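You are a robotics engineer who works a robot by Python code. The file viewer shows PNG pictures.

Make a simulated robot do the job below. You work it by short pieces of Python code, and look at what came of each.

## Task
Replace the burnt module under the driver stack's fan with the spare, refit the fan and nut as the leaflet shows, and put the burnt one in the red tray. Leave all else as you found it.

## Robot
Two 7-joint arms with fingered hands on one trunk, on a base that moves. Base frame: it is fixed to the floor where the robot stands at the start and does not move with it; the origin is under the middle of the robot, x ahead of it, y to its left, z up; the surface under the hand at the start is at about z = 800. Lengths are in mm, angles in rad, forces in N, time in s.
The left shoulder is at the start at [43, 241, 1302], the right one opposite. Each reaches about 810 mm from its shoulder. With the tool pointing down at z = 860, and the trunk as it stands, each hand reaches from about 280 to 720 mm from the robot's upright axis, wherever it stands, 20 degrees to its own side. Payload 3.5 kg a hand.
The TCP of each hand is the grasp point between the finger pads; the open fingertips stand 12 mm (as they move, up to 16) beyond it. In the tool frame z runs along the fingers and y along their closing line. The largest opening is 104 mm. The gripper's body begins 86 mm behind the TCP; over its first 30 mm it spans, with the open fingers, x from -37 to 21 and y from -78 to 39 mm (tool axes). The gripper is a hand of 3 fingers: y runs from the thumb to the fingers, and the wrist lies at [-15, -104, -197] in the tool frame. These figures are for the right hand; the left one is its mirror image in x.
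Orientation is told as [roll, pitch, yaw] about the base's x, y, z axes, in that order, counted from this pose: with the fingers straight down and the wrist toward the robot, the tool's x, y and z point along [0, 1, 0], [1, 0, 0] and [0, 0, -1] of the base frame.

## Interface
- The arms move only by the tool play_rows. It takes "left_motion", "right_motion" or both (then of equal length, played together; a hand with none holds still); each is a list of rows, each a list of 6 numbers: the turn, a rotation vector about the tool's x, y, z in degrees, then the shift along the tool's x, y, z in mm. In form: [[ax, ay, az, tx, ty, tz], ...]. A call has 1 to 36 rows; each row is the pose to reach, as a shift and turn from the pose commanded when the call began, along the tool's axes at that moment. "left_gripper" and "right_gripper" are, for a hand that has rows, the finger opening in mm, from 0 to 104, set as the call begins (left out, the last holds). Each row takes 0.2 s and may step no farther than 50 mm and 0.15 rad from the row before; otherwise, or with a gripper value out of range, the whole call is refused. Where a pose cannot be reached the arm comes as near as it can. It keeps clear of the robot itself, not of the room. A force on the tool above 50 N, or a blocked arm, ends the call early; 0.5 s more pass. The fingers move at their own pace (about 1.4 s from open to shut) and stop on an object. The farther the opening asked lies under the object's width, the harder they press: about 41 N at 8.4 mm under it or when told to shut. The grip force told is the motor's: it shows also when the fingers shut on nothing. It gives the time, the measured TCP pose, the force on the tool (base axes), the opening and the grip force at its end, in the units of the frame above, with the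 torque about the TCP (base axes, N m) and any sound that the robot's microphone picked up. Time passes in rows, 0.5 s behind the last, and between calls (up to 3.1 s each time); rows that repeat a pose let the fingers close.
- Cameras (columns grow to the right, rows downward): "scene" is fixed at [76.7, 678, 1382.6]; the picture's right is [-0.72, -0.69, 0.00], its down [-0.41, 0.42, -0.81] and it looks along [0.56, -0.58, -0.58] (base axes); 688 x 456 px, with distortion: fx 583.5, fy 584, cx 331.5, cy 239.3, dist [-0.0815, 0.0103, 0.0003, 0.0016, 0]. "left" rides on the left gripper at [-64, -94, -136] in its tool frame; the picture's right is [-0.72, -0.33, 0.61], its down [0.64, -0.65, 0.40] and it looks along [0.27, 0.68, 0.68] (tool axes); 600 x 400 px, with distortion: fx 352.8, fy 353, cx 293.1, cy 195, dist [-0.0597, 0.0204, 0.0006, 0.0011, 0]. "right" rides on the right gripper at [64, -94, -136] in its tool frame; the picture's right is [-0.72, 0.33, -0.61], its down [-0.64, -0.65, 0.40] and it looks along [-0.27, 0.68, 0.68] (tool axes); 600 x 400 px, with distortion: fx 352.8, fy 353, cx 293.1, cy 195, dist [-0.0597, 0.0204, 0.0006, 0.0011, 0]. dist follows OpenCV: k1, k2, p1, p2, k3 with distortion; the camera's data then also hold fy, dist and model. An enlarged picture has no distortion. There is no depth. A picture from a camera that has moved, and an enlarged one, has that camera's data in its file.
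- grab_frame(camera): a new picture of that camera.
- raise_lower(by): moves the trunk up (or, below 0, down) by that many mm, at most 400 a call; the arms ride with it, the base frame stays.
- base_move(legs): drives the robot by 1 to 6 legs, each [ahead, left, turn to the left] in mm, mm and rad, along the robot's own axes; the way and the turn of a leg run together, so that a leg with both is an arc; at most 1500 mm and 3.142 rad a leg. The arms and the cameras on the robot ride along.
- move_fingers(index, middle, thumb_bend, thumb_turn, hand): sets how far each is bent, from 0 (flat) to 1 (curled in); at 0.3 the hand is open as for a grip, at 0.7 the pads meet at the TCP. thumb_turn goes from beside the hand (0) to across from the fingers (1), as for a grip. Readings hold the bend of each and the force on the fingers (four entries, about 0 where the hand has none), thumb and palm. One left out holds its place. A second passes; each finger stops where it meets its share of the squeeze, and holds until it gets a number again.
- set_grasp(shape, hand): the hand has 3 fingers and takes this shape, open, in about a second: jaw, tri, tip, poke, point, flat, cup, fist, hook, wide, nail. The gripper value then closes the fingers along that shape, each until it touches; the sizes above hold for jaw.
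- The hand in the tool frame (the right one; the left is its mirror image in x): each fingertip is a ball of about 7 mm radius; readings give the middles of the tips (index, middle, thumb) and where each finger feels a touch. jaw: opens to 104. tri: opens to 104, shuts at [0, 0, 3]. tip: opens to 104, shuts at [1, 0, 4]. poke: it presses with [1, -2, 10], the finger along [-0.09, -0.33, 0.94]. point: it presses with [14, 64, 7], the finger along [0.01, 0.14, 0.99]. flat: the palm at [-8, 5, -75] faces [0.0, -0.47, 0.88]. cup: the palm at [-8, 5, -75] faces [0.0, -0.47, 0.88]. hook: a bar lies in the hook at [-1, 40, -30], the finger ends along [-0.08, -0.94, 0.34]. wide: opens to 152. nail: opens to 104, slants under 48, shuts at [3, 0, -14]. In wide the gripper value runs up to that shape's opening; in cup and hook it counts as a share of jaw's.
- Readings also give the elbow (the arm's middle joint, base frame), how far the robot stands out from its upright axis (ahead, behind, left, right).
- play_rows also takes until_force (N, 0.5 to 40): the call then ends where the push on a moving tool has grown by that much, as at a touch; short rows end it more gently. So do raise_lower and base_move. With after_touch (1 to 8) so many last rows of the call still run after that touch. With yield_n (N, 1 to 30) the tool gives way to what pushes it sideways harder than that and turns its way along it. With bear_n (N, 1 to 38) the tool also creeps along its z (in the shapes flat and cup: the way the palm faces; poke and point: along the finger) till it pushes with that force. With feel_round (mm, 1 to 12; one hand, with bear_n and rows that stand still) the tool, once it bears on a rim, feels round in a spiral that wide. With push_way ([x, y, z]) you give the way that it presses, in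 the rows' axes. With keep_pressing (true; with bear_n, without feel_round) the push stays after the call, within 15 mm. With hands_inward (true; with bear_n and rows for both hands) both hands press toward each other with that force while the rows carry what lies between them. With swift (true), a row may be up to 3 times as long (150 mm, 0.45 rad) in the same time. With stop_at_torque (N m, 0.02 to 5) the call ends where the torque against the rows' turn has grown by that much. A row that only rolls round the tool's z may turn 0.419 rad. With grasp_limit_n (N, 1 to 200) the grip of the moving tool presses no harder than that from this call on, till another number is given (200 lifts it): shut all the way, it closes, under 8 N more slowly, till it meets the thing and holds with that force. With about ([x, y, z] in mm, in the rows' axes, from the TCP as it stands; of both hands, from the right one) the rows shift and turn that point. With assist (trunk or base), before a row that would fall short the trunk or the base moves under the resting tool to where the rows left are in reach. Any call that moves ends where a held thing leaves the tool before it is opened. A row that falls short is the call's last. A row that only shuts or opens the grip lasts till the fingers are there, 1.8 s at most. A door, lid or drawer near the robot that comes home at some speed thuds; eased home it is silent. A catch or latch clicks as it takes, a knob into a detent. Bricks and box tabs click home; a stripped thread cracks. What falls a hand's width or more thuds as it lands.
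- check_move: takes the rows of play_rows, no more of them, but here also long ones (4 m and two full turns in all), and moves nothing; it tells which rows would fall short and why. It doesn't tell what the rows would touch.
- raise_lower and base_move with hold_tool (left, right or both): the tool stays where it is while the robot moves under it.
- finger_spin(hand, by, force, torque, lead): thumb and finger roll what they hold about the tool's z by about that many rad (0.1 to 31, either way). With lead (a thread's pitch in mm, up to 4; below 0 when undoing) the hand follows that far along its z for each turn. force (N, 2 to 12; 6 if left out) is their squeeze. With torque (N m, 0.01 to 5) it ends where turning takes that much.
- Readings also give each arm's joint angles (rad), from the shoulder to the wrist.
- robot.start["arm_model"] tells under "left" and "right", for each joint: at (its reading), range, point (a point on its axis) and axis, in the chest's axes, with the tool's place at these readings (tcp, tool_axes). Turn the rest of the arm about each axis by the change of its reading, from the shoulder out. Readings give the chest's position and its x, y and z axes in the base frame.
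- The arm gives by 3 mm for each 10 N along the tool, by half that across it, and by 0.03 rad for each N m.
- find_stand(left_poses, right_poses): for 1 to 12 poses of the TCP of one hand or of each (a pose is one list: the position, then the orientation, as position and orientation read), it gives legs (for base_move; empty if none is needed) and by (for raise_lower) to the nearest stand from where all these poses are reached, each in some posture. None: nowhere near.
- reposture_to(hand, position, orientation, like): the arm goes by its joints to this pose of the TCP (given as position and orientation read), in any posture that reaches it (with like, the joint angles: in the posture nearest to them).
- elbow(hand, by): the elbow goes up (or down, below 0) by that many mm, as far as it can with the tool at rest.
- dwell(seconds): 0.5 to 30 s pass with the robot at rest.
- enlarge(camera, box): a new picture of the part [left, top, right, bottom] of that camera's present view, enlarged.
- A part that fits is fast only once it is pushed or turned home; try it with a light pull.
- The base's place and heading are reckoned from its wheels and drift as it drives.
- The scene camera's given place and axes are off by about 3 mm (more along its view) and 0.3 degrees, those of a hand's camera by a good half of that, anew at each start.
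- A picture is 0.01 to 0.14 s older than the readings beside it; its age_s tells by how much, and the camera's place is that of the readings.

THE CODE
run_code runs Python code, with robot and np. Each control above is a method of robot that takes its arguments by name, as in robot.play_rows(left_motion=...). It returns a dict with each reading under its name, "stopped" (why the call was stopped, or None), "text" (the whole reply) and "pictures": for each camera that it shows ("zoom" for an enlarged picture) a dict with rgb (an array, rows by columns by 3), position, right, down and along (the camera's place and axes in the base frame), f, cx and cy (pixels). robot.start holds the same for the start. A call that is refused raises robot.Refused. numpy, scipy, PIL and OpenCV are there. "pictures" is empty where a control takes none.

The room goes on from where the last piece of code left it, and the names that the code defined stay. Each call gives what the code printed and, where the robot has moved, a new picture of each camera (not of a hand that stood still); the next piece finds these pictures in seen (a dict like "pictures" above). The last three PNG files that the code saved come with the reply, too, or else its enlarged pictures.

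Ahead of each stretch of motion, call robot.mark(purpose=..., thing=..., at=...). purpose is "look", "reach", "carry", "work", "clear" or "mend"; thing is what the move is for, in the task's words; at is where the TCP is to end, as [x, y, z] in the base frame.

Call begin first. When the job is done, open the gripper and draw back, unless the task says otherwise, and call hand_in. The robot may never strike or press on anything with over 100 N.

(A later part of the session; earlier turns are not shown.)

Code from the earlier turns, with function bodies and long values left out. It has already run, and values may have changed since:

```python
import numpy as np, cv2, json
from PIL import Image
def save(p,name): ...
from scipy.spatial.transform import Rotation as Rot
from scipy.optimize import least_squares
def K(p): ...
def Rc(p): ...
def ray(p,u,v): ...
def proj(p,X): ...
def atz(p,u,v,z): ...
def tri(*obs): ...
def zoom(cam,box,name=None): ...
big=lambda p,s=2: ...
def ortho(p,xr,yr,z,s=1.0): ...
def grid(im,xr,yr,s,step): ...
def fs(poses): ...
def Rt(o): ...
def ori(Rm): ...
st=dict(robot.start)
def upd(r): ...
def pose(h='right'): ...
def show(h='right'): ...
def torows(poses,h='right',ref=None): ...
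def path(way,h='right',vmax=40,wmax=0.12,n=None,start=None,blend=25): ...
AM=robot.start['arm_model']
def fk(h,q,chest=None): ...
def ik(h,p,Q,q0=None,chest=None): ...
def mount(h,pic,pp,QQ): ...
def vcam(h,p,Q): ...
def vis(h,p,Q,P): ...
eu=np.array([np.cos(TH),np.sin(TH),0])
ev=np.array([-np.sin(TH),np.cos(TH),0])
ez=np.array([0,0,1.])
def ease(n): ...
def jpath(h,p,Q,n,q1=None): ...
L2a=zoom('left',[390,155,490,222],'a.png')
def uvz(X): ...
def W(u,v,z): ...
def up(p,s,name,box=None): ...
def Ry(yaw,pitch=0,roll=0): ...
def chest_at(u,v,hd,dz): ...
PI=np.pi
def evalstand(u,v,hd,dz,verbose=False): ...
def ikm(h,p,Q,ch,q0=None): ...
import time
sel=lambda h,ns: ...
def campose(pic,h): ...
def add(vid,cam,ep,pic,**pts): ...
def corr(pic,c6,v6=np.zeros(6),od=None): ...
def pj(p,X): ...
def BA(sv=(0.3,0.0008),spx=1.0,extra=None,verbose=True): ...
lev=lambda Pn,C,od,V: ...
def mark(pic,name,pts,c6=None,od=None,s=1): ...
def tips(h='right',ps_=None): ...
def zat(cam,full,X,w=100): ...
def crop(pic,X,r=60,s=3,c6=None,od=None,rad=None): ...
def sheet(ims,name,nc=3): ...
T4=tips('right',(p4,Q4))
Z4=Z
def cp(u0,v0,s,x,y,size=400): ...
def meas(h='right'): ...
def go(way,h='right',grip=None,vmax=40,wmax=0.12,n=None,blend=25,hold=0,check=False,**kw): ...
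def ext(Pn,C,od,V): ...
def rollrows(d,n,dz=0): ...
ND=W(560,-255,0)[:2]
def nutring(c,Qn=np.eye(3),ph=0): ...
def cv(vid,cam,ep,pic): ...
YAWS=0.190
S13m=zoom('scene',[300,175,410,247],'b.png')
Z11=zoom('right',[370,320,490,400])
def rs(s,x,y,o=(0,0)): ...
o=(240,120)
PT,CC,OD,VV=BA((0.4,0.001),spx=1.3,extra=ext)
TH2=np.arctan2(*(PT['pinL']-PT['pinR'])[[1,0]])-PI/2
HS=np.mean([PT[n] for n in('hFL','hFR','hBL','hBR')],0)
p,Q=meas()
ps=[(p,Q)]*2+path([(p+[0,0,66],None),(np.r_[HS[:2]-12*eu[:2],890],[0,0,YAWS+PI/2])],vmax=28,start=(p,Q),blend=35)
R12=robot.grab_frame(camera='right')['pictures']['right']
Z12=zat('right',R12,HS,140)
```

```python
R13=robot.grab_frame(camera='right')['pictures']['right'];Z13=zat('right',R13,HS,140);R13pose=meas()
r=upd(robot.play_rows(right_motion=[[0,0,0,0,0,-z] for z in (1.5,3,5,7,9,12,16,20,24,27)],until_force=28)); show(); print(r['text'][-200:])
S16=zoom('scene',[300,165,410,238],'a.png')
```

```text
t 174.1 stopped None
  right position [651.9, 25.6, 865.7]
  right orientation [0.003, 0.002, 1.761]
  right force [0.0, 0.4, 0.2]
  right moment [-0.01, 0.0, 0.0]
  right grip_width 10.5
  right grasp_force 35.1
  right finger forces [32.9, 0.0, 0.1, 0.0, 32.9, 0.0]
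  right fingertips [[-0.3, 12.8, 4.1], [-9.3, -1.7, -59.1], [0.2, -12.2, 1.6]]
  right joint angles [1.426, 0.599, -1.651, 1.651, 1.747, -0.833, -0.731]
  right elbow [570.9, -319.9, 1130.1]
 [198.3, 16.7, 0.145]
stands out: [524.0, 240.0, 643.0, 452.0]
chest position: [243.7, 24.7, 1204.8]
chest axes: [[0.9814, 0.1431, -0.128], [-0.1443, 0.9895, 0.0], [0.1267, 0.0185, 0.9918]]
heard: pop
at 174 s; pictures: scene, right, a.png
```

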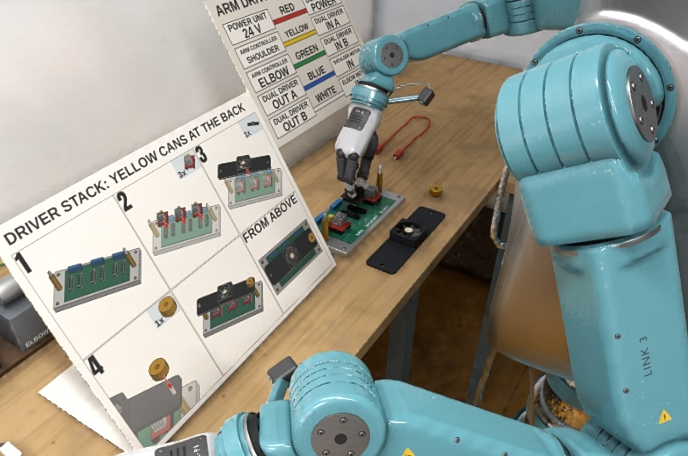

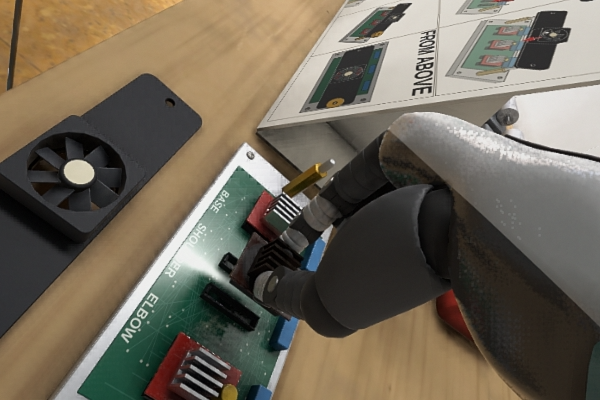

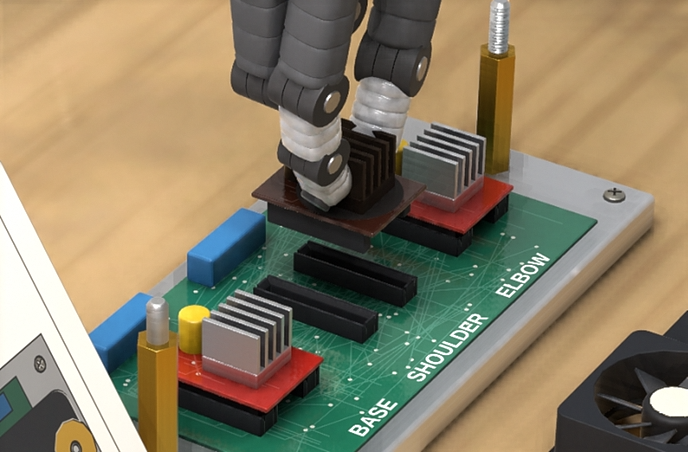

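```python
R14=robot.grab_frame(camera='right')['pictures']['right'];Z14=zoom('right',[180,240,315,335]);R14pose=meas()
g=lambda im,ga=0.55:(255*(np.asarray(im)/255.)**ga).astype(np.uint8)
Image.fromarray(cv2.resize(g(Z14['rgb']),None,fx=2,fy=2,interpolation=cv2.INTER_CUBIC)).save('a.png')
Image.fromarray(cv2.resize(g(S16['rgb'])[160:350,235:445],None,fx=5,fy=5,interpolation=cv2.INTER_CUBIC)).save('b.png')
L5=robot.grab_frame(camera='left')['pictures']['left'];L5a=zoom('left',[353,158,453,224]);up(L5a,2,'c.png')
```

```text
at 174 s; pictures: a.png, b.png, c.png
```

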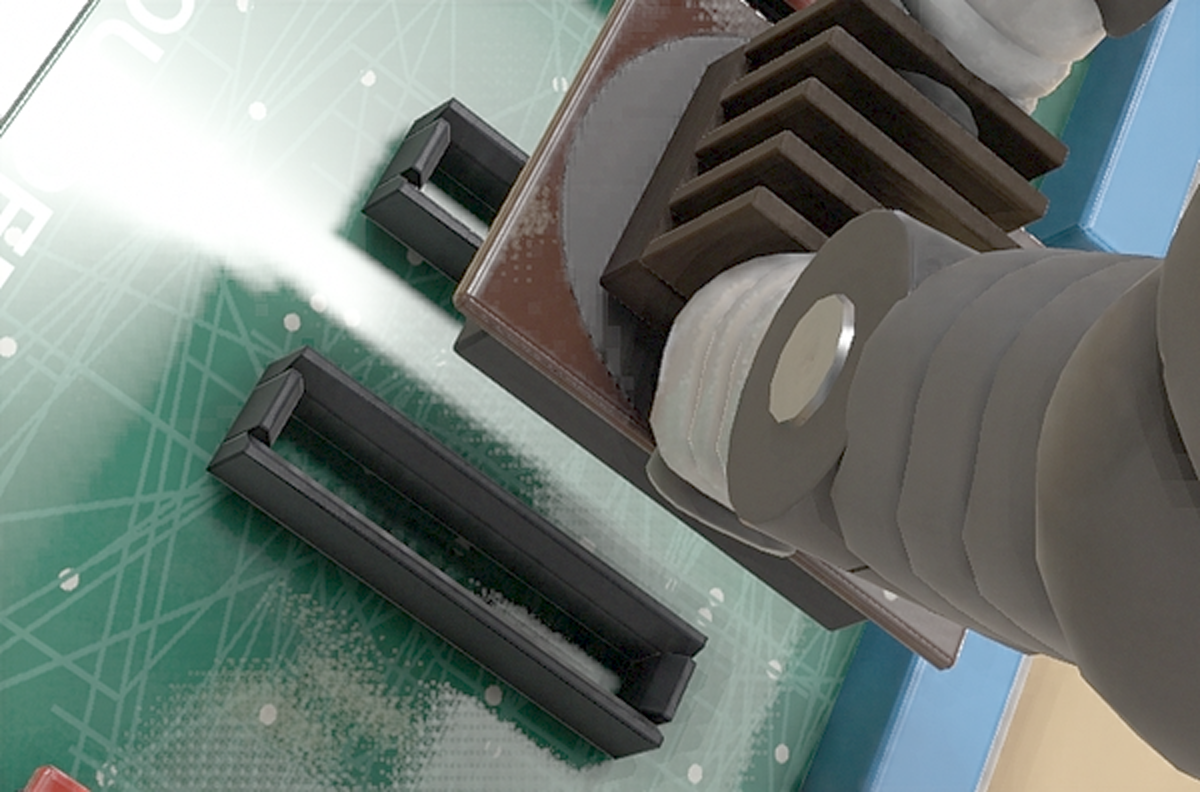

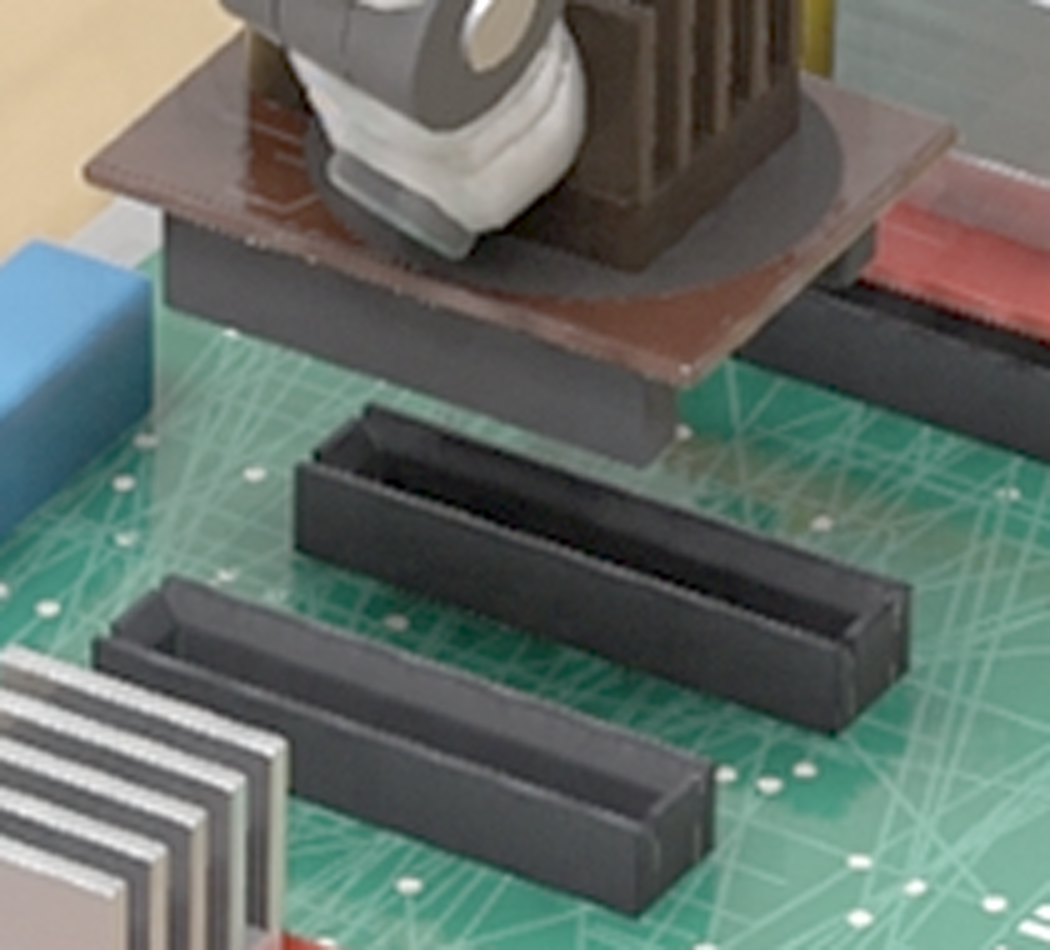

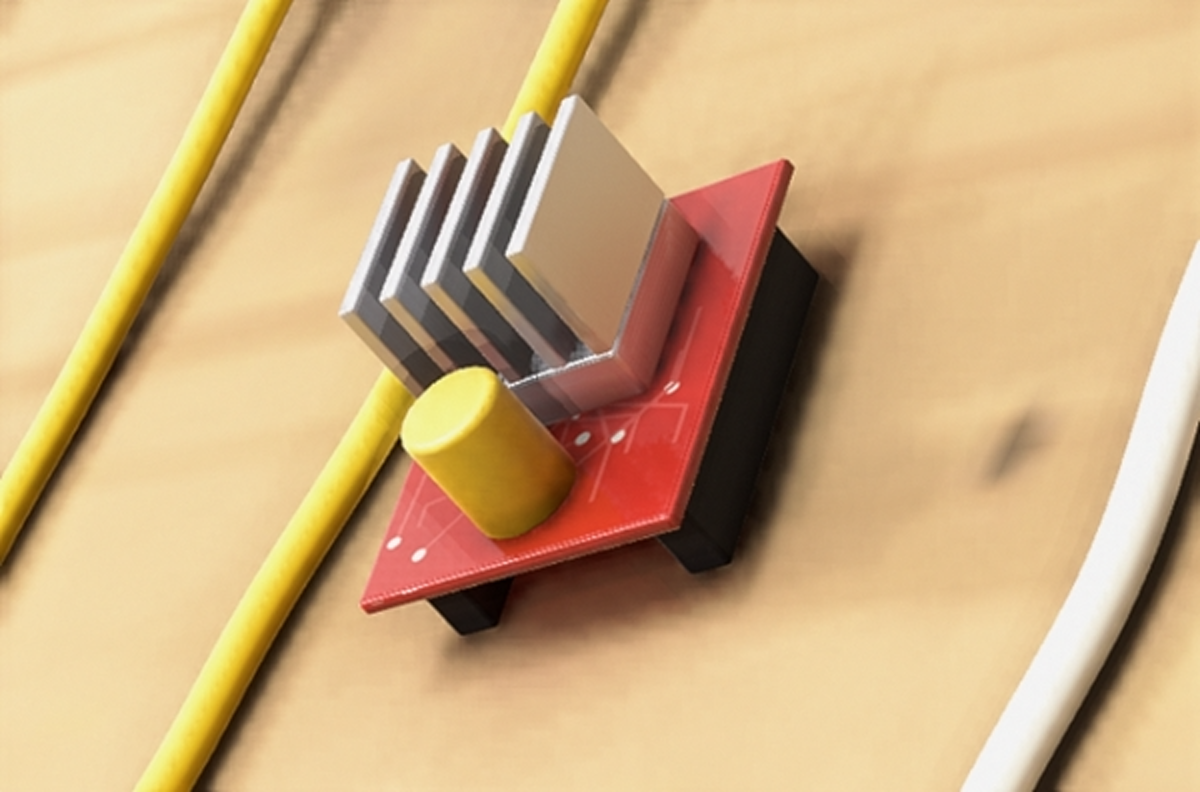

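```python
add('R14','right',1,Z14,sRFo=rs(2,248,443),sRFi=rs(2,306,347),sRBi=rs(2,707,640),sRBo=rs(2,662,742),sLFo=rs(2,453,98),sLFi=rs(2,404,186))
o=(235,160)
add('S','scene',0,S16,sRFo=rs(5,908,585,o),sRFi=rs(5,843,648,o),sRBi=rs(5,299,464,o),sRBo=rs(5,369,406,o),sLFi=rs(5,713,762,o),sLFo=rs(5,641,825,o))
PT,CC,OD,VV=BA((0.6,0.0012),spx=1.3,extra=ext,verbose=False)
TH2=0.1905;e1=np.array([np.cos(TH2),np.sin(TH2),0]);e2=np.array([-np.sin(TH2),np.cos(TH2),0])
C0=(PT['pinL']+PT['pinR'])/2;C0[2]=0
def sf(X): X=np.array(X)-C0;return np.array([X@e1,X@e2,X[2]])
def SW(a,b,z): return C0+a*e1+b*e2+z*ez
print('C0',C0)
for n in PT: print(n,sf(PT[n]))
print(CC,OD);print({k:v[:3] for k,v in VV.items()})
cS=cv('S','scene',0,S16);zs=np.mean([PT[n][2] for n in PT if n[0]=='s'])
print('sLBo',sf(atz(cS,*rs(5,95,640,o),zs)),'sLBi',sf(atz(cS,*rs(5,167,577,o),zs)))
```

```text
C0 [656.06  28.21   0.  ]
BL [ 39.99  95.55 814.58]
BR [ 39.82 -96.25 814.59]
FL [-39.8   96.12 814.58]
FR [-40.16 -95.89 814.57]
hBL [  4.82   8.62 841.24]
hBR [  4.92  -8.98 841.15]
hFL [-12.95   8.57 841.18]
hFR [-12.79  -8.63 841.13]
holeL [  0.25  92.15 856.92]
hub [  0.13   0.37 870.49]
nut [ -0.16 -92.01 873.88]
nut1 [ -0.15 -92.01 874.65]
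nut2 [ -0.12 -91.98 876.88]
pBL [ 19.45  14.58 824.17]
pFL [-19.52  14.66 823.78]
pFR [-19.63 -14.54 824.03]
pinL [ -0.01  91.93 864.72]
pinR [  0.01 -91.93 869.37]
sLFi [-18.07   7.22 820.85]
sLFo [-18.25  15.18 821.  ]
sRBi [ 18.14  -6.88 820.79]
sRBo [ 18.22 -14.72 820.58]
sRFi [-18.3   -6.85 820.92]
sRFo [-18.32 -14.55 820.89]
{'right': array([-0.81, -1.2 ,  0.55, -0.  , -0.  ,  0.  ]), 'left': array([ 0.16,  0.92, -0.7 , -0.  ,  0.  ,  0.  ]), 'scene': array([ 0.54,  0.57,  2.59, -0.  , -0.  , -0.  ])} [ 5.41  0.79 -0.01]
{'L0': array([ 0.02,  0.11, -0.09]), 'R0': array([-0.12, -0.03,  0.92]), 'R1': array([-0.17, -0.37, -0.28]), 'R10': array([ 0.49, -0.56, -0.72]), 'R11': array([ 0.2 , -0.53,  0.48]), 'R12': array([-0.66,  0.4 , -0.48]), 'R14': array([-0.69, -0.17,  0.06]), 'R2': array([ 0.49, -0.16, -0.04]), 'R3': array([0.34, 0.54, 0.31]), 'R4': array([-0.05,  0.3 ,  0.65]), 'R5': array([-0.04, -0.04,  0.01]), 'R6': array([ 0.01,  0.49, -0.3 ]), 'R7': array([ 0.07,  0.01, -0.56]), 'S': array([0., 0., 0.])}
sLBo [ 17.81  15.46 820.84] sLBi [ 17.86   7.63 820.84]
at 174 s; pictures: none, as the robot has not moved
```

```python
def modpts(d):
    hp,ht,ha,hbi,hbo=d  # pcb top, sink top, header half length, inner, outer
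    M={}
    for na,a in(('B',1),('F',-1)):
        for nb,b in(('L',1),('R',-1)):
            M['p'+na+nb]=np.array([19.65*a,14.65*b,hp]);M['h'+na+nb]=np.array([-4+8.85*a,8.75*b,ht])
            M['o'+na+nb]=np.array([ha*a,hbo*b,0]);M['i'+na+nb]=np.array([ha*a,hbi*b,0])
    return M
ob5=dict(pBR=(361,603),pBL=(668,518),pFL=(783,159),hBR=(341,313),hFR=(405,159),hBL=(520,249),hFL=(576,95),oBL=(729,562),iBL=(693,573),oFL=(818,275),oBR=(463,634),iBR=(497,625))
ob5={k:rs(2,*v) for k,v in ob5.items()}
ob2=dict(pBR=(135,622),pBL=(518,483),pFL=(527,128),hBR=(91,305),hFR=(108,152),hBL=(312,221),hFL=(325,64),oBL=(556,540),iBL=(513,553),oBR=(232,654),iBR=(274,640))
ob2={k:rs(3,*v,(180,90)) for k,v in ob2.items()}
c5=corr(L5a,CC['left']);c2=corr(L2a,CC['left'],od=OD)
def f(x):
    M=modpts(x[8:13]);r=[]
    for cam,ob,ps_ in((c5,ob5,x[:4]),(c2,ob2,x[4:8])):
        Rz=Rot.from_euler('z',ps_[3]).as_matrix()
        for k,uv in ob.items(): r+=list(pj(cam,ps_[:3]+Rz@M[k])-uv)
    return np.r_[r,(x[2]-801)/1.5,(x[6]-801)/1.5]
s=least_squares(f,[497,740,801,0.39+PI]*2+[9.5,26.7,16,9.2,12.8]);print(s.x,np.round(s.x[[3,7]]-PI,4).tolist(),np.sqrt(np.mean(s.fun**2)))
MD=s.x[8:13];MP=modpts(MD);SP=s.x[:4].copy()
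SHS=SP[:3]+Rot.from_euler('z',SP[3]).as_matrix()@[-4,0,MD[1]];print('spare heat sink top',SHS,uvz(SHS))
```

```text
[497.36 738.71 800.4    3.52 500.   738.86 800.73   3.52   9.09  26.16  15.77   9.32  12.61] [0.3832, 0.3828] 0.6604259222556556
spare heat sink top [501.07 740.2  826.56] [636.26 627.81 826.56]
at 174 s; pictures: none, as the robot has not moved
```

```python
def rectdist(X,o,a,b):
    la,lb=np.linalg.norm(a),np.linalg.norm(b);s=np.clip((X-o)@a/la**2,0,1);t=np.clip((X-o)@b/lb**2,0,1);return np.linalg.norm(X-o-s*a-t*b)
LEAF=(W(600,29,800),W(0,434,0),W(150,0,270))
SIGN=(W(860,-570,800),W(0,418,0),W(0,0,90));SIGN2=(W(860,-570,880),W(0,418,0),W(150,0,270))
def body(h,p,Q,pts=None):
    m=np.array([1,1,1]) if h=='right' else np.array([-1,1,1])
    S_=[('cam',[64,-94,-136],26),('palm',[-5,10,-90],35),('palm2',[-8,-40,-112],38),('j7',[-12,-70,-155],42),('wrist',[-15,-104,-197],54),('fing',[0,40,-35],16),('thumb',[0,-40,-45],18),('tips',[0,0,0],26)]
    o=[(n,p+Q@(np.array(x)*m),r) for n,x,r in S_]
    if pts is not None:
        o+=[('fore',pts[3]+(pts[5]-pts[3])*t,45 if t>0 else 58) for t in np.linspace(0,0.9,7)]
    return o
def clear(h,ps,q=None,chest=None,verbose=False):
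    q=np.array(st[h+'_joint angles']) if q is None else q;best={}
    for i,(p,Q) in enumerate(ps):
        q,e=ik(h,p,Q,q,chest);pts=fk(h,q,chest)[2]
        for n,X,r in body(h,p,Q,pts):
            for on,ob in(('leaf',LEAF),('sign',SIGN),('sign',SIGN2)):
                d=rectdist(X,*ob)-r
                if d<best.get((n,on),(1e9,))[0]:best[(n,on)]=(round(d),i)
        if verbose: print(i,uvz(p).round(),ori(Q),round(e,1),q,uvz(pts[3]).round())
    print(sorted([(v[0],k,v[1]) for k,v in best.items()])[:5]);return q
TILT=0.14
QP=Rt([TILT,0,SP[3]-PI/2]);aS=np.array([np.cos(SP[3]),np.sin(SP[3]),0])
PP=SHS+1.5*aS-[0,0,7.6]-3.5*QP[:,2];print('pick',PP,ori(QP))
ref=meas('left')
ps=path([(PP+[-25,10,70],Rt([0.1,-0.05,1.85])),(PP+[0,0,36],QP)],'left',vmax=30,wmax=0.11,start=ref,blend=40)
q=clear('left',ps+[(PP,QP)],verbose=True)
rowsL=torows(ps,'left',ref);print(robot.check_move(left_motion=rowsL)['text'])
PARK=W(640,-372,888);QPARK=Ry(1.3)
c=vcam('right',PARK,QPARK);print('park view',proj(c,[SW(0,0,821),PT['pinR'],PT['pinL'],np.r_[ND,817]]))
refR=meas();psR=path([(refR[0]+[0,0,45],None),(PARK+[0,0,15]+ev*40,Ry(1.34)),(PARK,QPARK)],start=refR,vmax=36,blend=30);clear('right',psR)
print([uvz(p).round().tolist() for p,Q in psR])
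rowsR=torows(psR,'right',refR);print(robot.check_move(right_motion=rowsR)['text'])
```

```text
pick [500.13 739.83 822.43] [0.14 0.   1.95]
0 [491. 545. 901.] [-0.01 -0.44  1.06] 0.0 [-0.4   0.1   0.92  2.35  0.17 -0.98  0.37] [144. 275. 936.]
1 [498. 551. 900.] [-0.01 -0.42  1.11] 0.0 [-0.34  0.12  0.91  2.33  0.12 -1.06  0.39] [161. 280. 929.]
2 [509. 560. 900.] [-0.01 -0.38  1.19] 0.0 [-0.24  0.16  0.88  2.29  0.03 -1.17  0.43] [191. 290. 921.]
3 [524. 572. 899.] [-0.01 -0.33  1.28] 0.0 [-0.12  0.21  0.84  2.22 -0.07 -1.3   0.47] [227. 302. 916.]
4 [539. 583. 898.] [-0.   -0.28  1.38] 0.0 [-0.    0.26  0.8   2.13 -0.16 -1.41  0.51] [263. 314. 916.]
5 [553. 595. 897.] [ 0.01 -0.23  1.47] 0.0 [ 0.11  0.31  0.76  2.03 -0.25 -1.49  0.56] [297. 326. 921.]
6 [568. 607. 896.] [ 0.03 -0.18  1.56] 0.0 [ 0.22  0.36  0.72  1.9  -0.32 -1.56  0.61] [330. 337. 930.]
7 [583. 618. 895.] [ 0.05 -0.14  1.66] 0.0 [ 0.34  0.41  0.68  1.75 -0.39 -1.62  0.66] [361. 348. 943.]
8 [598. 630. 893.] [ 0.07 -0.09  1.75] 0.0 [ 0.46  0.46  0.64  1.58 -0.45 -1.65  0.72] [391. 358. 961.]
9 [613. 638. 888.] [ 0.1  -0.05  1.85] 0.0 [ 0.58  0.49  0.59  1.39 -0.51 -1.67  0.79] [418. 365. 980.]
10 [626. 634. 873.] [ 0.12 -0.02  1.91] 0.0 [ 0.66  0.49  0.56  1.24 -0.55 -1.66  0.88] [436. 364. 992.]
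11 [633. 629. 862.] [ 0.14 -0.    1.94] 0.0 [ 0.7   0.49  0.54  1.16 -0.57 -1.65  0.93] [445. 362. 998.]
12 [635. 628. 858.] [0.14 0.   1.95] 0.0 [ 0.72  0.49  0.54  1.13 -0.58 -1.65  0.94] [ 448.  362. 1000.]
13 [635. 628. 822.] [0.14 0.   1.95] 0.0 [ 0.7   0.48  0.55  1.04 -0.58 -1.56  1.01] [445. 359. 995.]
[(27, ('wrist', 'leaf'), 13), (37, ('fore', 'leaf'), 13), (49, ('cam', 'leaf'), 8), (62, ('j7', 'leaf'), 13), (91, ('palm2', 'leaf'), 13)]
every row is in reach
left fingertips at the last pose, as now bent (base frame): [[483.0, 796.0, 855.0], [467.0, 791.0, 856.0], [522.0, 685.0, 856.0]]
park view [[285.91  57.26]
 [305.38  79.98]
 [319.25 -10.62]
 [158.25 106.48]]
[(75, ('fing', 'leaf'), 0), (90, ('palm', 'leaf'), 0), (105, ('tips', 'leaf'), 1), (138, ('palm2', 'leaf'), 0), (153, ('thumb', 'leaf'), 0)]
[[645.0, -101.0, 872.0], [645.0, -101.0, 889.0], [645.0, -118.0, 909.0], [644.0, -152.0, 909.0], [643.0, -186.0, 908.0], [643.0, -221.0, 907.0], [642.0, -255.0, 906.0], [641.0, -289.0, 904.0], [640.0, -323.0, 902.0], [640.0, -351.0, 896.0], [640.0, -367.0, 890.0], [640.0, -372.0, 888.0]]
every row is in reach
right fingertips at the last pose, as now bent (base frame): [[702.0, -227.0, 883.0], [710.0, -243.0, 946.0], [700.0, -252.0, 885.0]]
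at 174 s; pictures: scene
```

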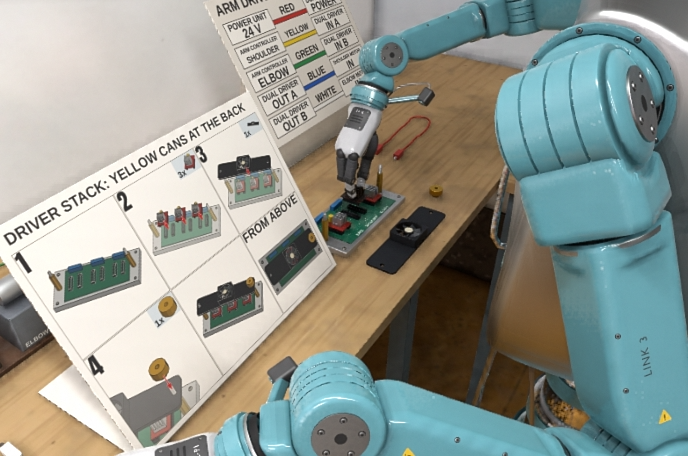

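```python
QPARK=Ry(1.42);c=vcam('right',PARK,QPARK);print('park view',proj(c,[SW(0,0,821),PT['pinR'],PT['pinL'],np.r_[ND,817]]))
robot.mark(purpose='carry',thing='burnt module',at=list(PARK))
r=go([(refR[0]+[0,0,45],None),(PARK+[0,0,15]+ev*40,Ry(1.44)),(PARK,QPARK)],vmax=36,blend=30,grasp_limit_n=20); show()
robot.mark(purpose='reach',thing='spare module',at=list(PP))
r=upd(robot.set_grasp(shape='tip',hand='left'))
r=go([(PP+[-25,10,70],Rt([0.1,-0.05,1.85])),(PP+[0,0,36],QP)],'left',vmax=30,wmax=0.11,blend=40,grip=38); show('left')
L6=robot.grab_frame(camera='left')['pictures']['left'];L6pose=meas('left');print(L6pose[0],ori(L6pose[1]).round(3).tolist())
def mworld(ps_): Rz=Rot.from_euler('z',ps_[3]).as_matrix();return {k:ps_[:3]+Rz@v for k,v in MP.items()}
Z6L=zat('left',L6,SHS-[0,0,10],110);mark(Z6L,'a.png',list(mworld(SP).values())+tips('left'),CC['left'],s=2)
```

```text
park view [[308.28  76.28]
 [324.14  96.07]
 [345.69  15.22]
 [180.13 109.41]]
t 176.9 stopped None
  right position [700.3, -241.0, 885.7]
  right orientation [0.003, -0.003, 1.616]
  right force [0.4, -0.6, 0.2]
  right moment [-0.05, 0.0, -0.02]
  right grip_width 11.9
  right grasp_force 19.8
  right finger forces [19.5, 0.0, 0.0, 0.0, 19.4, 0.0]
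  right fingertips [[-0.3, 12.8, 4.1], [-9.3, -1.7, -59.1], [0.5, -12.2, 2.4]]
  right joint angles [1.377, 1.166, -1.527, 1.531, 2.107, -1.082, -1.34]
  right elbow [472.9, -454.0, 1154.3]
t 180.9 stopped None
  left position [501.9, 740.4, 859.5]
  left orientation [0.14, -0.001, 1.947]
  left force [1.3, -0.3, 0.5]
  left moment [0.03, -0.06, 0.03]
  left grip_width 36.8
  left grasp_force 0.0
  left finger forces [0.1, 0.1, 0.0, 0.1, 0.0, 0.1]
  left fingertips [[-0.4, 26.4, 4.4], [9.1, -4.7, -48.2], [0.3, -27.2, 3.3]]
  left joint angles [0.71, 0.499, 0.527, 1.129, -0.56, -1.651, 0.948]
  left elbow [366.6, 443.8, 998.6]
[501.4  739.73 858.68] [0.14, -0.001, 1.947]
at 181 s; pictures: scene, right, left, a.png
```

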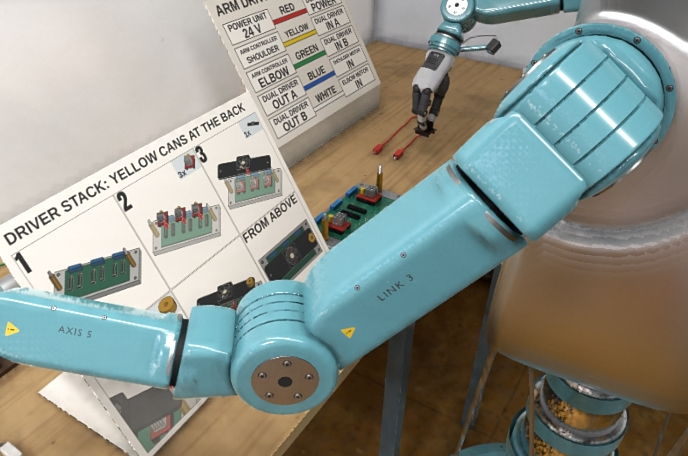

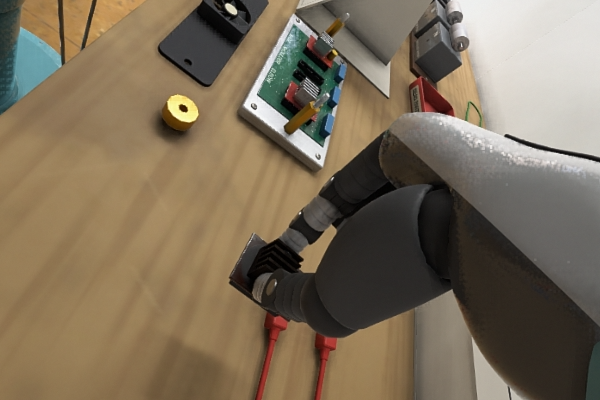

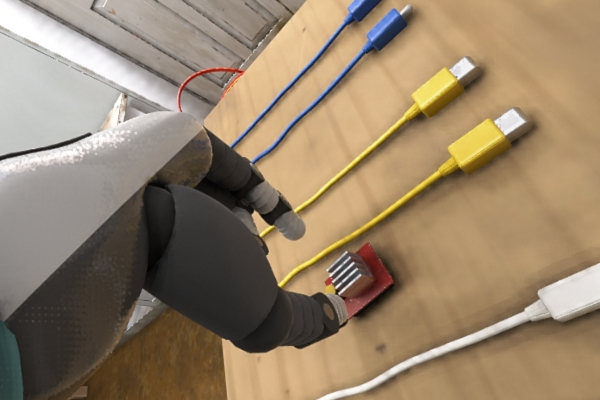

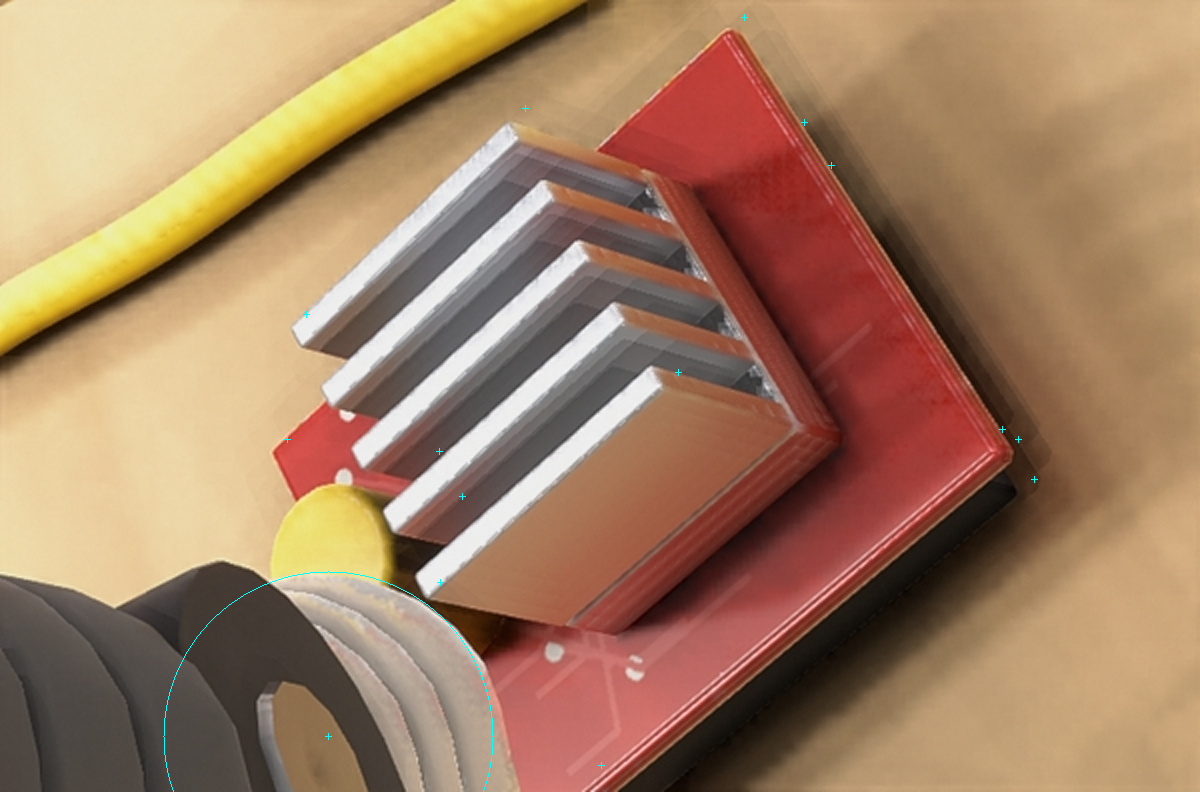

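```python
ob6=dict(hFR=(511,123),hBR=(292,329),hFL=(663,386),hBL=(428,598),pFR=(727,30),pFL=(1002,454),pBR=(273,453),oFL=(1017,493))
ob6={k:rs(2,*v) for k,v in ob6.items()}
def fitmod(views,x0,model=None,prior=None,sv=(0.6,0.0012),verbose=True):
    """views: (pic,c6,obs); pose = xyz + rotvec(base) tilt + yaw"""
    model=model or MP
    def f(x):
        Rm=Rot.from_euler('xyz',x[3:6],).as_matrix();r=[]
        for i,(pic,c6,ob) in enumerate(views):
            v6=x[6+6*i:12+6*i];cam=corr(pic,c6,v6)
            for k,uv in ob.items(): r+=list((pj(cam,x[:3]+Rm@model[k])-uv)/1.2)
            r+=list(v6[:3]/sv[0])+list(v6[3:]/sv[1])
        if prior: r+=list(prior(x))
        return np.array(r)
    s=least_squares(f,np.r_[x0,np.zeros(6*len(views))],x_scale='jac');sd=np.sqrt(np.diag(np.linalg.inv(s.jac.T@s.jac)))
    if verbose: print('pose',s.x[:3],np.round(s.x[3:6],4).tolist(),'sd',sd[:3],np.round(sd[3:6],4).tolist(),'cost',round(2*s.cost,1),'n',len(s.fun)-len(s.x),'views',s.x[6:].reshape(-1,6)[:,:3].round(2).tolist())
    return s.x
x=fitmod([(L5a,CC['left'],ob5),(Z6L,CC['left'],ob6)],np.r_[SP[:3],0,0,SP[3]],prior=lambda x:[x[3]/0.002,x[4]/0.002,(x[2]-801)/1])
SP=np.r_[x[:3],x[5]];SHS=SP[:3]+Rot.from_euler('z',SP[3]).as_matrix()@[-4,0,MD[1]]
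QP=Rt([TILT,0,SP[3]-PI/2]);PP=SHS+1.5*aS-[0,0,7.6]-3.5*QP[:,2];print('pick',PP,ori(QP).round(3).tolist())
print('hand by picture',campose(L6,'left')[0]+Rc(L6).T@x[12:15],'reading',pose('left')[0],'fk',fk('left',st['left_joint angles'])[0])
T6=tips('left',campose(L6,'left'));Z6i=zat('left',L6,T6[0])
sheet([crop(Z6i,T6[0],100,2,None,rad=7),crop(Z6i,T6[0],100,2,CC['left'],rad=7),crop(Z4['idx'],T4[0],100,2,CC['right'],rad=7)[:,::-1].copy()],'a.png')
```

```text
pose [496.7  738.31 800.57] [-0.0007, -0.0004, 3.5269] sd [0.51 0.54 0.48] [0.0017, 0.0017, 0.0025] cost 12.7 n 37 views [[-0.15, 0.23, -0.16], [0.1, -0.26, -0.23]]
pick [499.47 739.43 822.59] [0.14, 0.0, 1.956]
hand by picture [501.21 739.17 858.  ] reading [501.9 740.4 859.5] fk [500.43 740.47 857.64]
at 181 s; pictures: a.png
```

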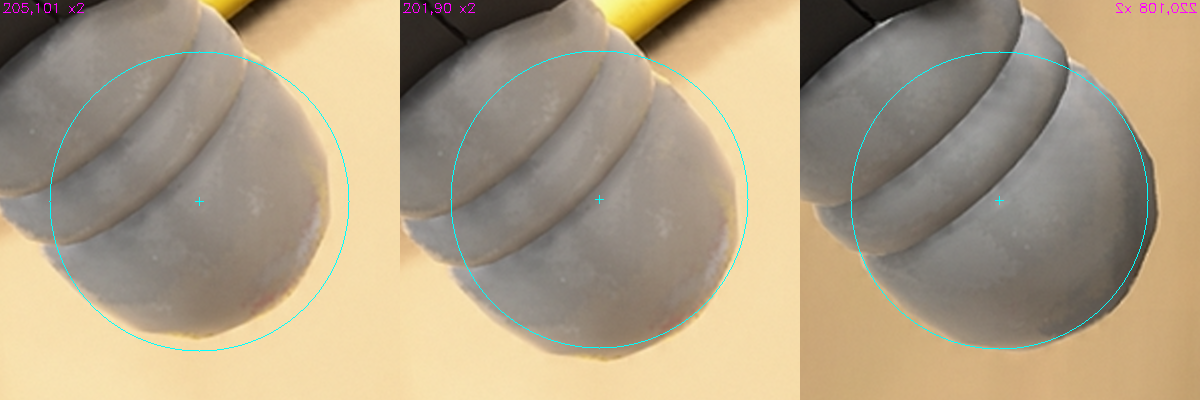

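```python
r=go([(PP,QP)],'left',vmax=10); show('left'); print(meas('left')[0])
r=upd(robot.play_rows(left_motion=[[0]*6],left_gripper=0,grasp_limit_n=30)); show('left')
L7=robot.grab_frame(camera='left')['pictures']['left'];L7pose=meas('left')
Z7L=zat('left',L7,SHS-[0,0,10],130);mark(Z7L,'a.png',list(mworld(SP).values())+tips('left'),CC['left'],s=2)
```

```text
t 182.4 stopped None
  left position [497.1, 740.3, 823.8]
  left orientation [0.141, 0.001, 1.959]
  left force [0.2, 0.3, -0.9]
  left moment [-0.01, -0.01, 0.04]
  left grip_width 36.8
  left grasp_force 0.1
  left finger forces [0.1, 0.1, 0.0, 0.0, 0.1, 0.0]
  left fingertips [[-0.4, 26.4, 4.4], [9.1, -4.7, -48.2], [0.3, -27.2, 3.3]]
  left joint angles [0.686, 0.485, 0.539, 1.047, -0.56, -1.566, 1.012]
  left elbow [363.2, 439.0, 995.2]
[497.59 740.06 823.  ]
t 184.1 stopped None
  left position [497.0, 740.3, 823.4]
  left orientation [0.141, 0.001, 1.959]
  left force [0.9, 0.2, 0.1]
  left moment [0.01, 0.01, 0.03]
  left grip_width 11.3
  left grasp_force 30.2
  left finger forces [27.5, 0.1, 0.0, 0.0, 27.5, 0.1]
  left fingertips [[-0.9, 11.0, 4.1], [9.2, -4.7, -53.2], [0.1, -14.9, 1.8]]
  left joint angles [0.684, 0.485, 0.539, 1.047, -0.56, -1.564, 1.012]
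  left elbow [362.5, 440.6, 993.7]
at 184 s; pictures: scene, left, a.png
```

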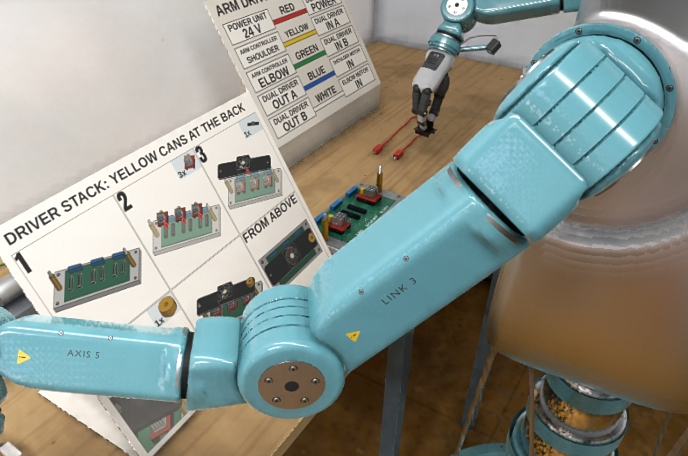

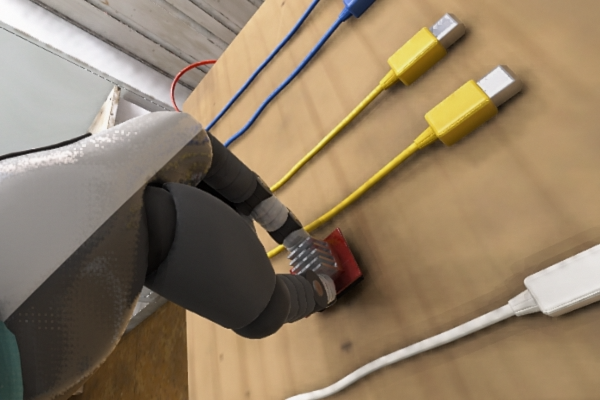

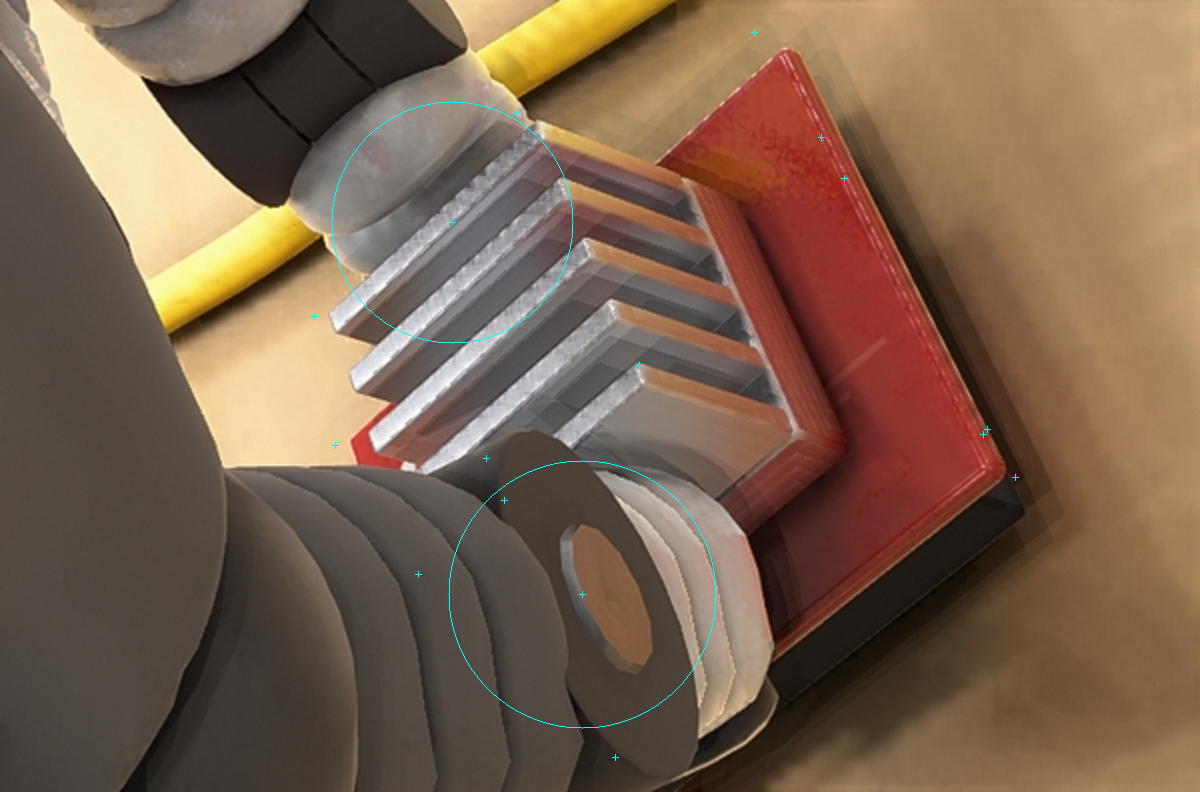

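```python
ob7=dict(hFR=(537,121),hBR=(329,317),hFL=(646,386),pFR=(786,48),pFL=(992,470),pBR=(351,445),oFL=(1024,514))
ob7={k:rs(2,*v) for k,v in ob7.items()}
x=fitmod([(Z7L,CC['left'],ob7)],np.r_[SP[:3],0,0,SP[3]],sv=(0.01,0.00001))
pc,Qc=campose(L7,'left');INH=(Qc.T@(x[:3]-pc),Qc.T@Rot.from_euler('xyz',x[3:6]).as_matrix());print('in hand',INH[0],'\n',INH[1].round(3))
def tool_for(pm,Rm,inh): Q=Rm@inh[1].T;return pm-Q@inh[0],Q
RS=Rot.from_euler('z',TH2).as_matrix()
PH,QH=tool_for(SW(0,0.2,846),RS,INH);print('hover',PH,uvz(PH),ori(QH).round(3).tolist())
from scipy.interpolate import CubicSpline
def plan(h,pA,QA,pB,QB,qB0,mids,zmin,extra=None,nk=4,ns=25):
    lo,hi=np.array(AM[h]['range']).T
    qA,_=ik(h,pA,QA);qB,e,m=ikm(h,pB,QB,None,np.array(qB0));print('end',e,m,qB)
    tk=np.linspace(0,1,nk+2);ts=np.linspace(0,1,ns)
    allq=np.array([qA]+mids+[qB]);x0=np.array([[np.interp(t,np.linspace(0,1,len(allq)),allq[:,j]) for j in range(7)] for t in tk[1:-1]]).ravel()
    def qs(x,ts): return CubicSpline(tk,np.vstack([qA,x.reshape(-1,7),qB]),bc_type='natural')(ts)
    def f(x):
        Qs=qs(x,ts);r=list(np.diff(Qs,axis=0).ravel()*6)+list(np.diff(Qs,2,axis=0).ravel()*12);Ps=[]
        for t,q in zip(ts,Qs):
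            p,Q,pts=fk(h,q);Ps.append(p);m=np.minimum(q-lo,hi-q);r+=list(25*np.maximum(0,0.2-m))
            w=min(1,min(t,1-t)/0.15);need=35+25*w
            B=body(h,p,Q,pts)+[('mod',p+Q@np.array([0,0,12.]),28)]
            r+=[0.25*max(0,need-(rectdist(X,*LEAF)-rr)) for n,X,rr in B]
            r+=[0.25*max(0,zmin-p[2]),0.15*max(0,900-pts[3][2]),2.0*(1+Q[2,2])]
            if extra: r+=extra(t,p,Q,pts)
        Ps=np.array(Ps);r+=list(np.diff(Ps,axis=0).ravel()/25)+list(np.diff(Ps,2,axis=0).ravel()/8)
        return np.array(r)
    s=least_squares(f,x0,max_nfev=25);print('cost',s.cost);return lambda ts:qs(s.x,ts)
pA,QA=meas('left');t0=time.time()
def ex(t,p,Q,pts):
    d=np.linalg.norm((p-PT['pinL'])[:2]);return [0.2*max(0,75-d)*(p[2]<915)]
qf=plan('left',pA+[0,0,50],QA,PH+[0,0,12]-12*e1,QH,[0.9,0.14,-0.9,1.5,1.04,-1.34,-0.55],[np.array([0.2,0.3,0.2,2.3,-0.2,-1.8,0.2])],872,ex)
print(time.time()-t0)
for q in qf(np.linspace(0,1,21)):
    p,Q,pts=fk('left',q);print(uvz(p).round(),ori(Q),q,uvz(pts[3]).round(),round(min(rectdist(X,*LEAF)-r for n,X,r in body('left',p,Q,pts))))
```

```text
pose [497.66 736.84 800.78] [0.0317, -0.0033, 3.4844] sd [0.35 0.21 0.41] [0.0047, 0.0043, 0.0031] cost 4.0 n 8 views [[0.0, -0.0, -0.0]]
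in hand [-1.59 -2.7  21.08] 
 [[ 0.99  0.05  0.14]
 [ 0.04 -1.    0.03]
 [ 0.14 -0.03 -0.99]]
hover [655.24  26.13 867.17] [ 647.68 -102.63  867.17] [0.136, -0.032, -1.336]
end 1.6231182847157582e-05 0.5828390607773725 [ 0.83  0.18 -0.92  1.72  0.87 -1.3  -0.45]
cost 49.888242824840326
9.703376054763794
[633. 628. 873.] [0.14 0.   1.96] [ 0.72  0.51  0.53  1.17 -0.57 -1.69  0.92] [ 448.  366. 1002.] 45
[641. 631. 898.] [0.07 0.06 1.83] [ 0.65  0.6   0.48  1.28 -0.31 -1.73  0.86] [ 428.  390. 1006.] 61
[650. 623. 928.] [0.01 0.09 1.66] [ 0.59  0.7   0.44  1.39 -0.07 -1.77  0.81] [ 409.  413. 1014.] 56
[656. 607. 958.] [-0.01  0.1   1.47] [ 0.53  0.8   0.4   1.5   0.16 -1.79  0.75] [ 391.  434. 1026.] 58
[658. 585. 989.] [-0.01  0.09  1.27] [ 0.47  0.91  0.36  1.61  0.37 -1.81  0.71] [ 374.  455. 1043.] 76
[ 656.  560. 1019.] [0.02 0.07 1.08] [ 0.42  1.02  0.33  1.72  0.56 -1.82  0.67] [ 359.  473. 1065.] 87
[ 652.  531. 1043.] [0.07 0.05 0.89] [ 0.38  1.12  0.31  1.83  0.72 -1.82  0.63] [ 348.  487. 1088.] 74
[ 646.  496. 1059.] [0.12 0.06 0.71] [ 0.37  1.19  0.28  1.94  0.85 -1.81  0.6 ] [ 343.  496. 1108.] 66
[ 639.  456. 1066.] [0.15 0.08 0.53] [ 0.39  1.24  0.24  2.04  0.97 -1.81  0.56] [ 342.  500. 1119.] 57
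[ 632.  412. 1066.] [0.15 0.11 0.33] [ 0.44  1.23  0.18  2.13  1.07 -1.81  0.51] [ 347.  498. 1119.] 62
[ 624.  364. 1061.] [0.12 0.13 0.13] [ 0.51  1.18  0.11  2.21  1.15 -1.81  0.45] [ 359.  492. 1109.] 66
[ 617.  313. 1054.] [ 0.08  0.13 -0.09] [ 0.59  1.1   0.02  2.27  1.22 -1.81  0.38] [ 377.  480. 1093.] 70
[ 610.  262. 1044.] [ 0.04  0.13 -0.3 ] [ 0.66  1.   -0.07  2.31  1.27 -1.81  0.32] [ 398.  462. 1074.] 75
[ 601.  210. 1030.] [-0.02  0.12 -0.51] [ 0.71  0.89 -0.18  2.32  1.3  -1.79  0.25] [ 419.  439. 1055.] 80
[ 592.  158. 1015.] [-0.09  0.1  -0.71] [ 0.74  0.77 -0.29  2.3   1.31 -1.77  0.17] [ 437.  411. 1035.] 85
[585. 107. 998.] [-0.14  0.06 -0.88] [ 0.76  0.65 -0.4   2.25  1.3  -1.73  0.1 ] [ 452.  380. 1018.] 84
[583.  58. 981.] [-0.17  0.02 -1.01] [ 0.77  0.54 -0.51  2.18  1.26 -1.67  0.01] [ 463.  349. 1003.] 77
[589.  12. 961.] [-0.15 -0.02 -1.11] [ 0.78  0.44 -0.62  2.09  1.19 -1.6  -0.1 ] [471. 319. 994.] 63
[602. -30. 937.] [-0.09 -0.05 -1.18] [ 0.8   0.35 -0.72  1.97  1.1  -1.51 -0.21] [478. 290. 988.] 62
[619. -69. 909.] [ 0.01 -0.06 -1.26] [ 0.82  0.26 -0.82  1.85  0.99 -1.41 -0.33] [483. 263. 985.] 64
[ 636. -103.  879.] [ 0.14 -0.03 -1.34] [ 0.83  0.18 -0.92  1.72  0.87 -1.3  -0.45] [486. 237. 984.] 63
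at 184 s; pictures: none, as the robot has not moved
```

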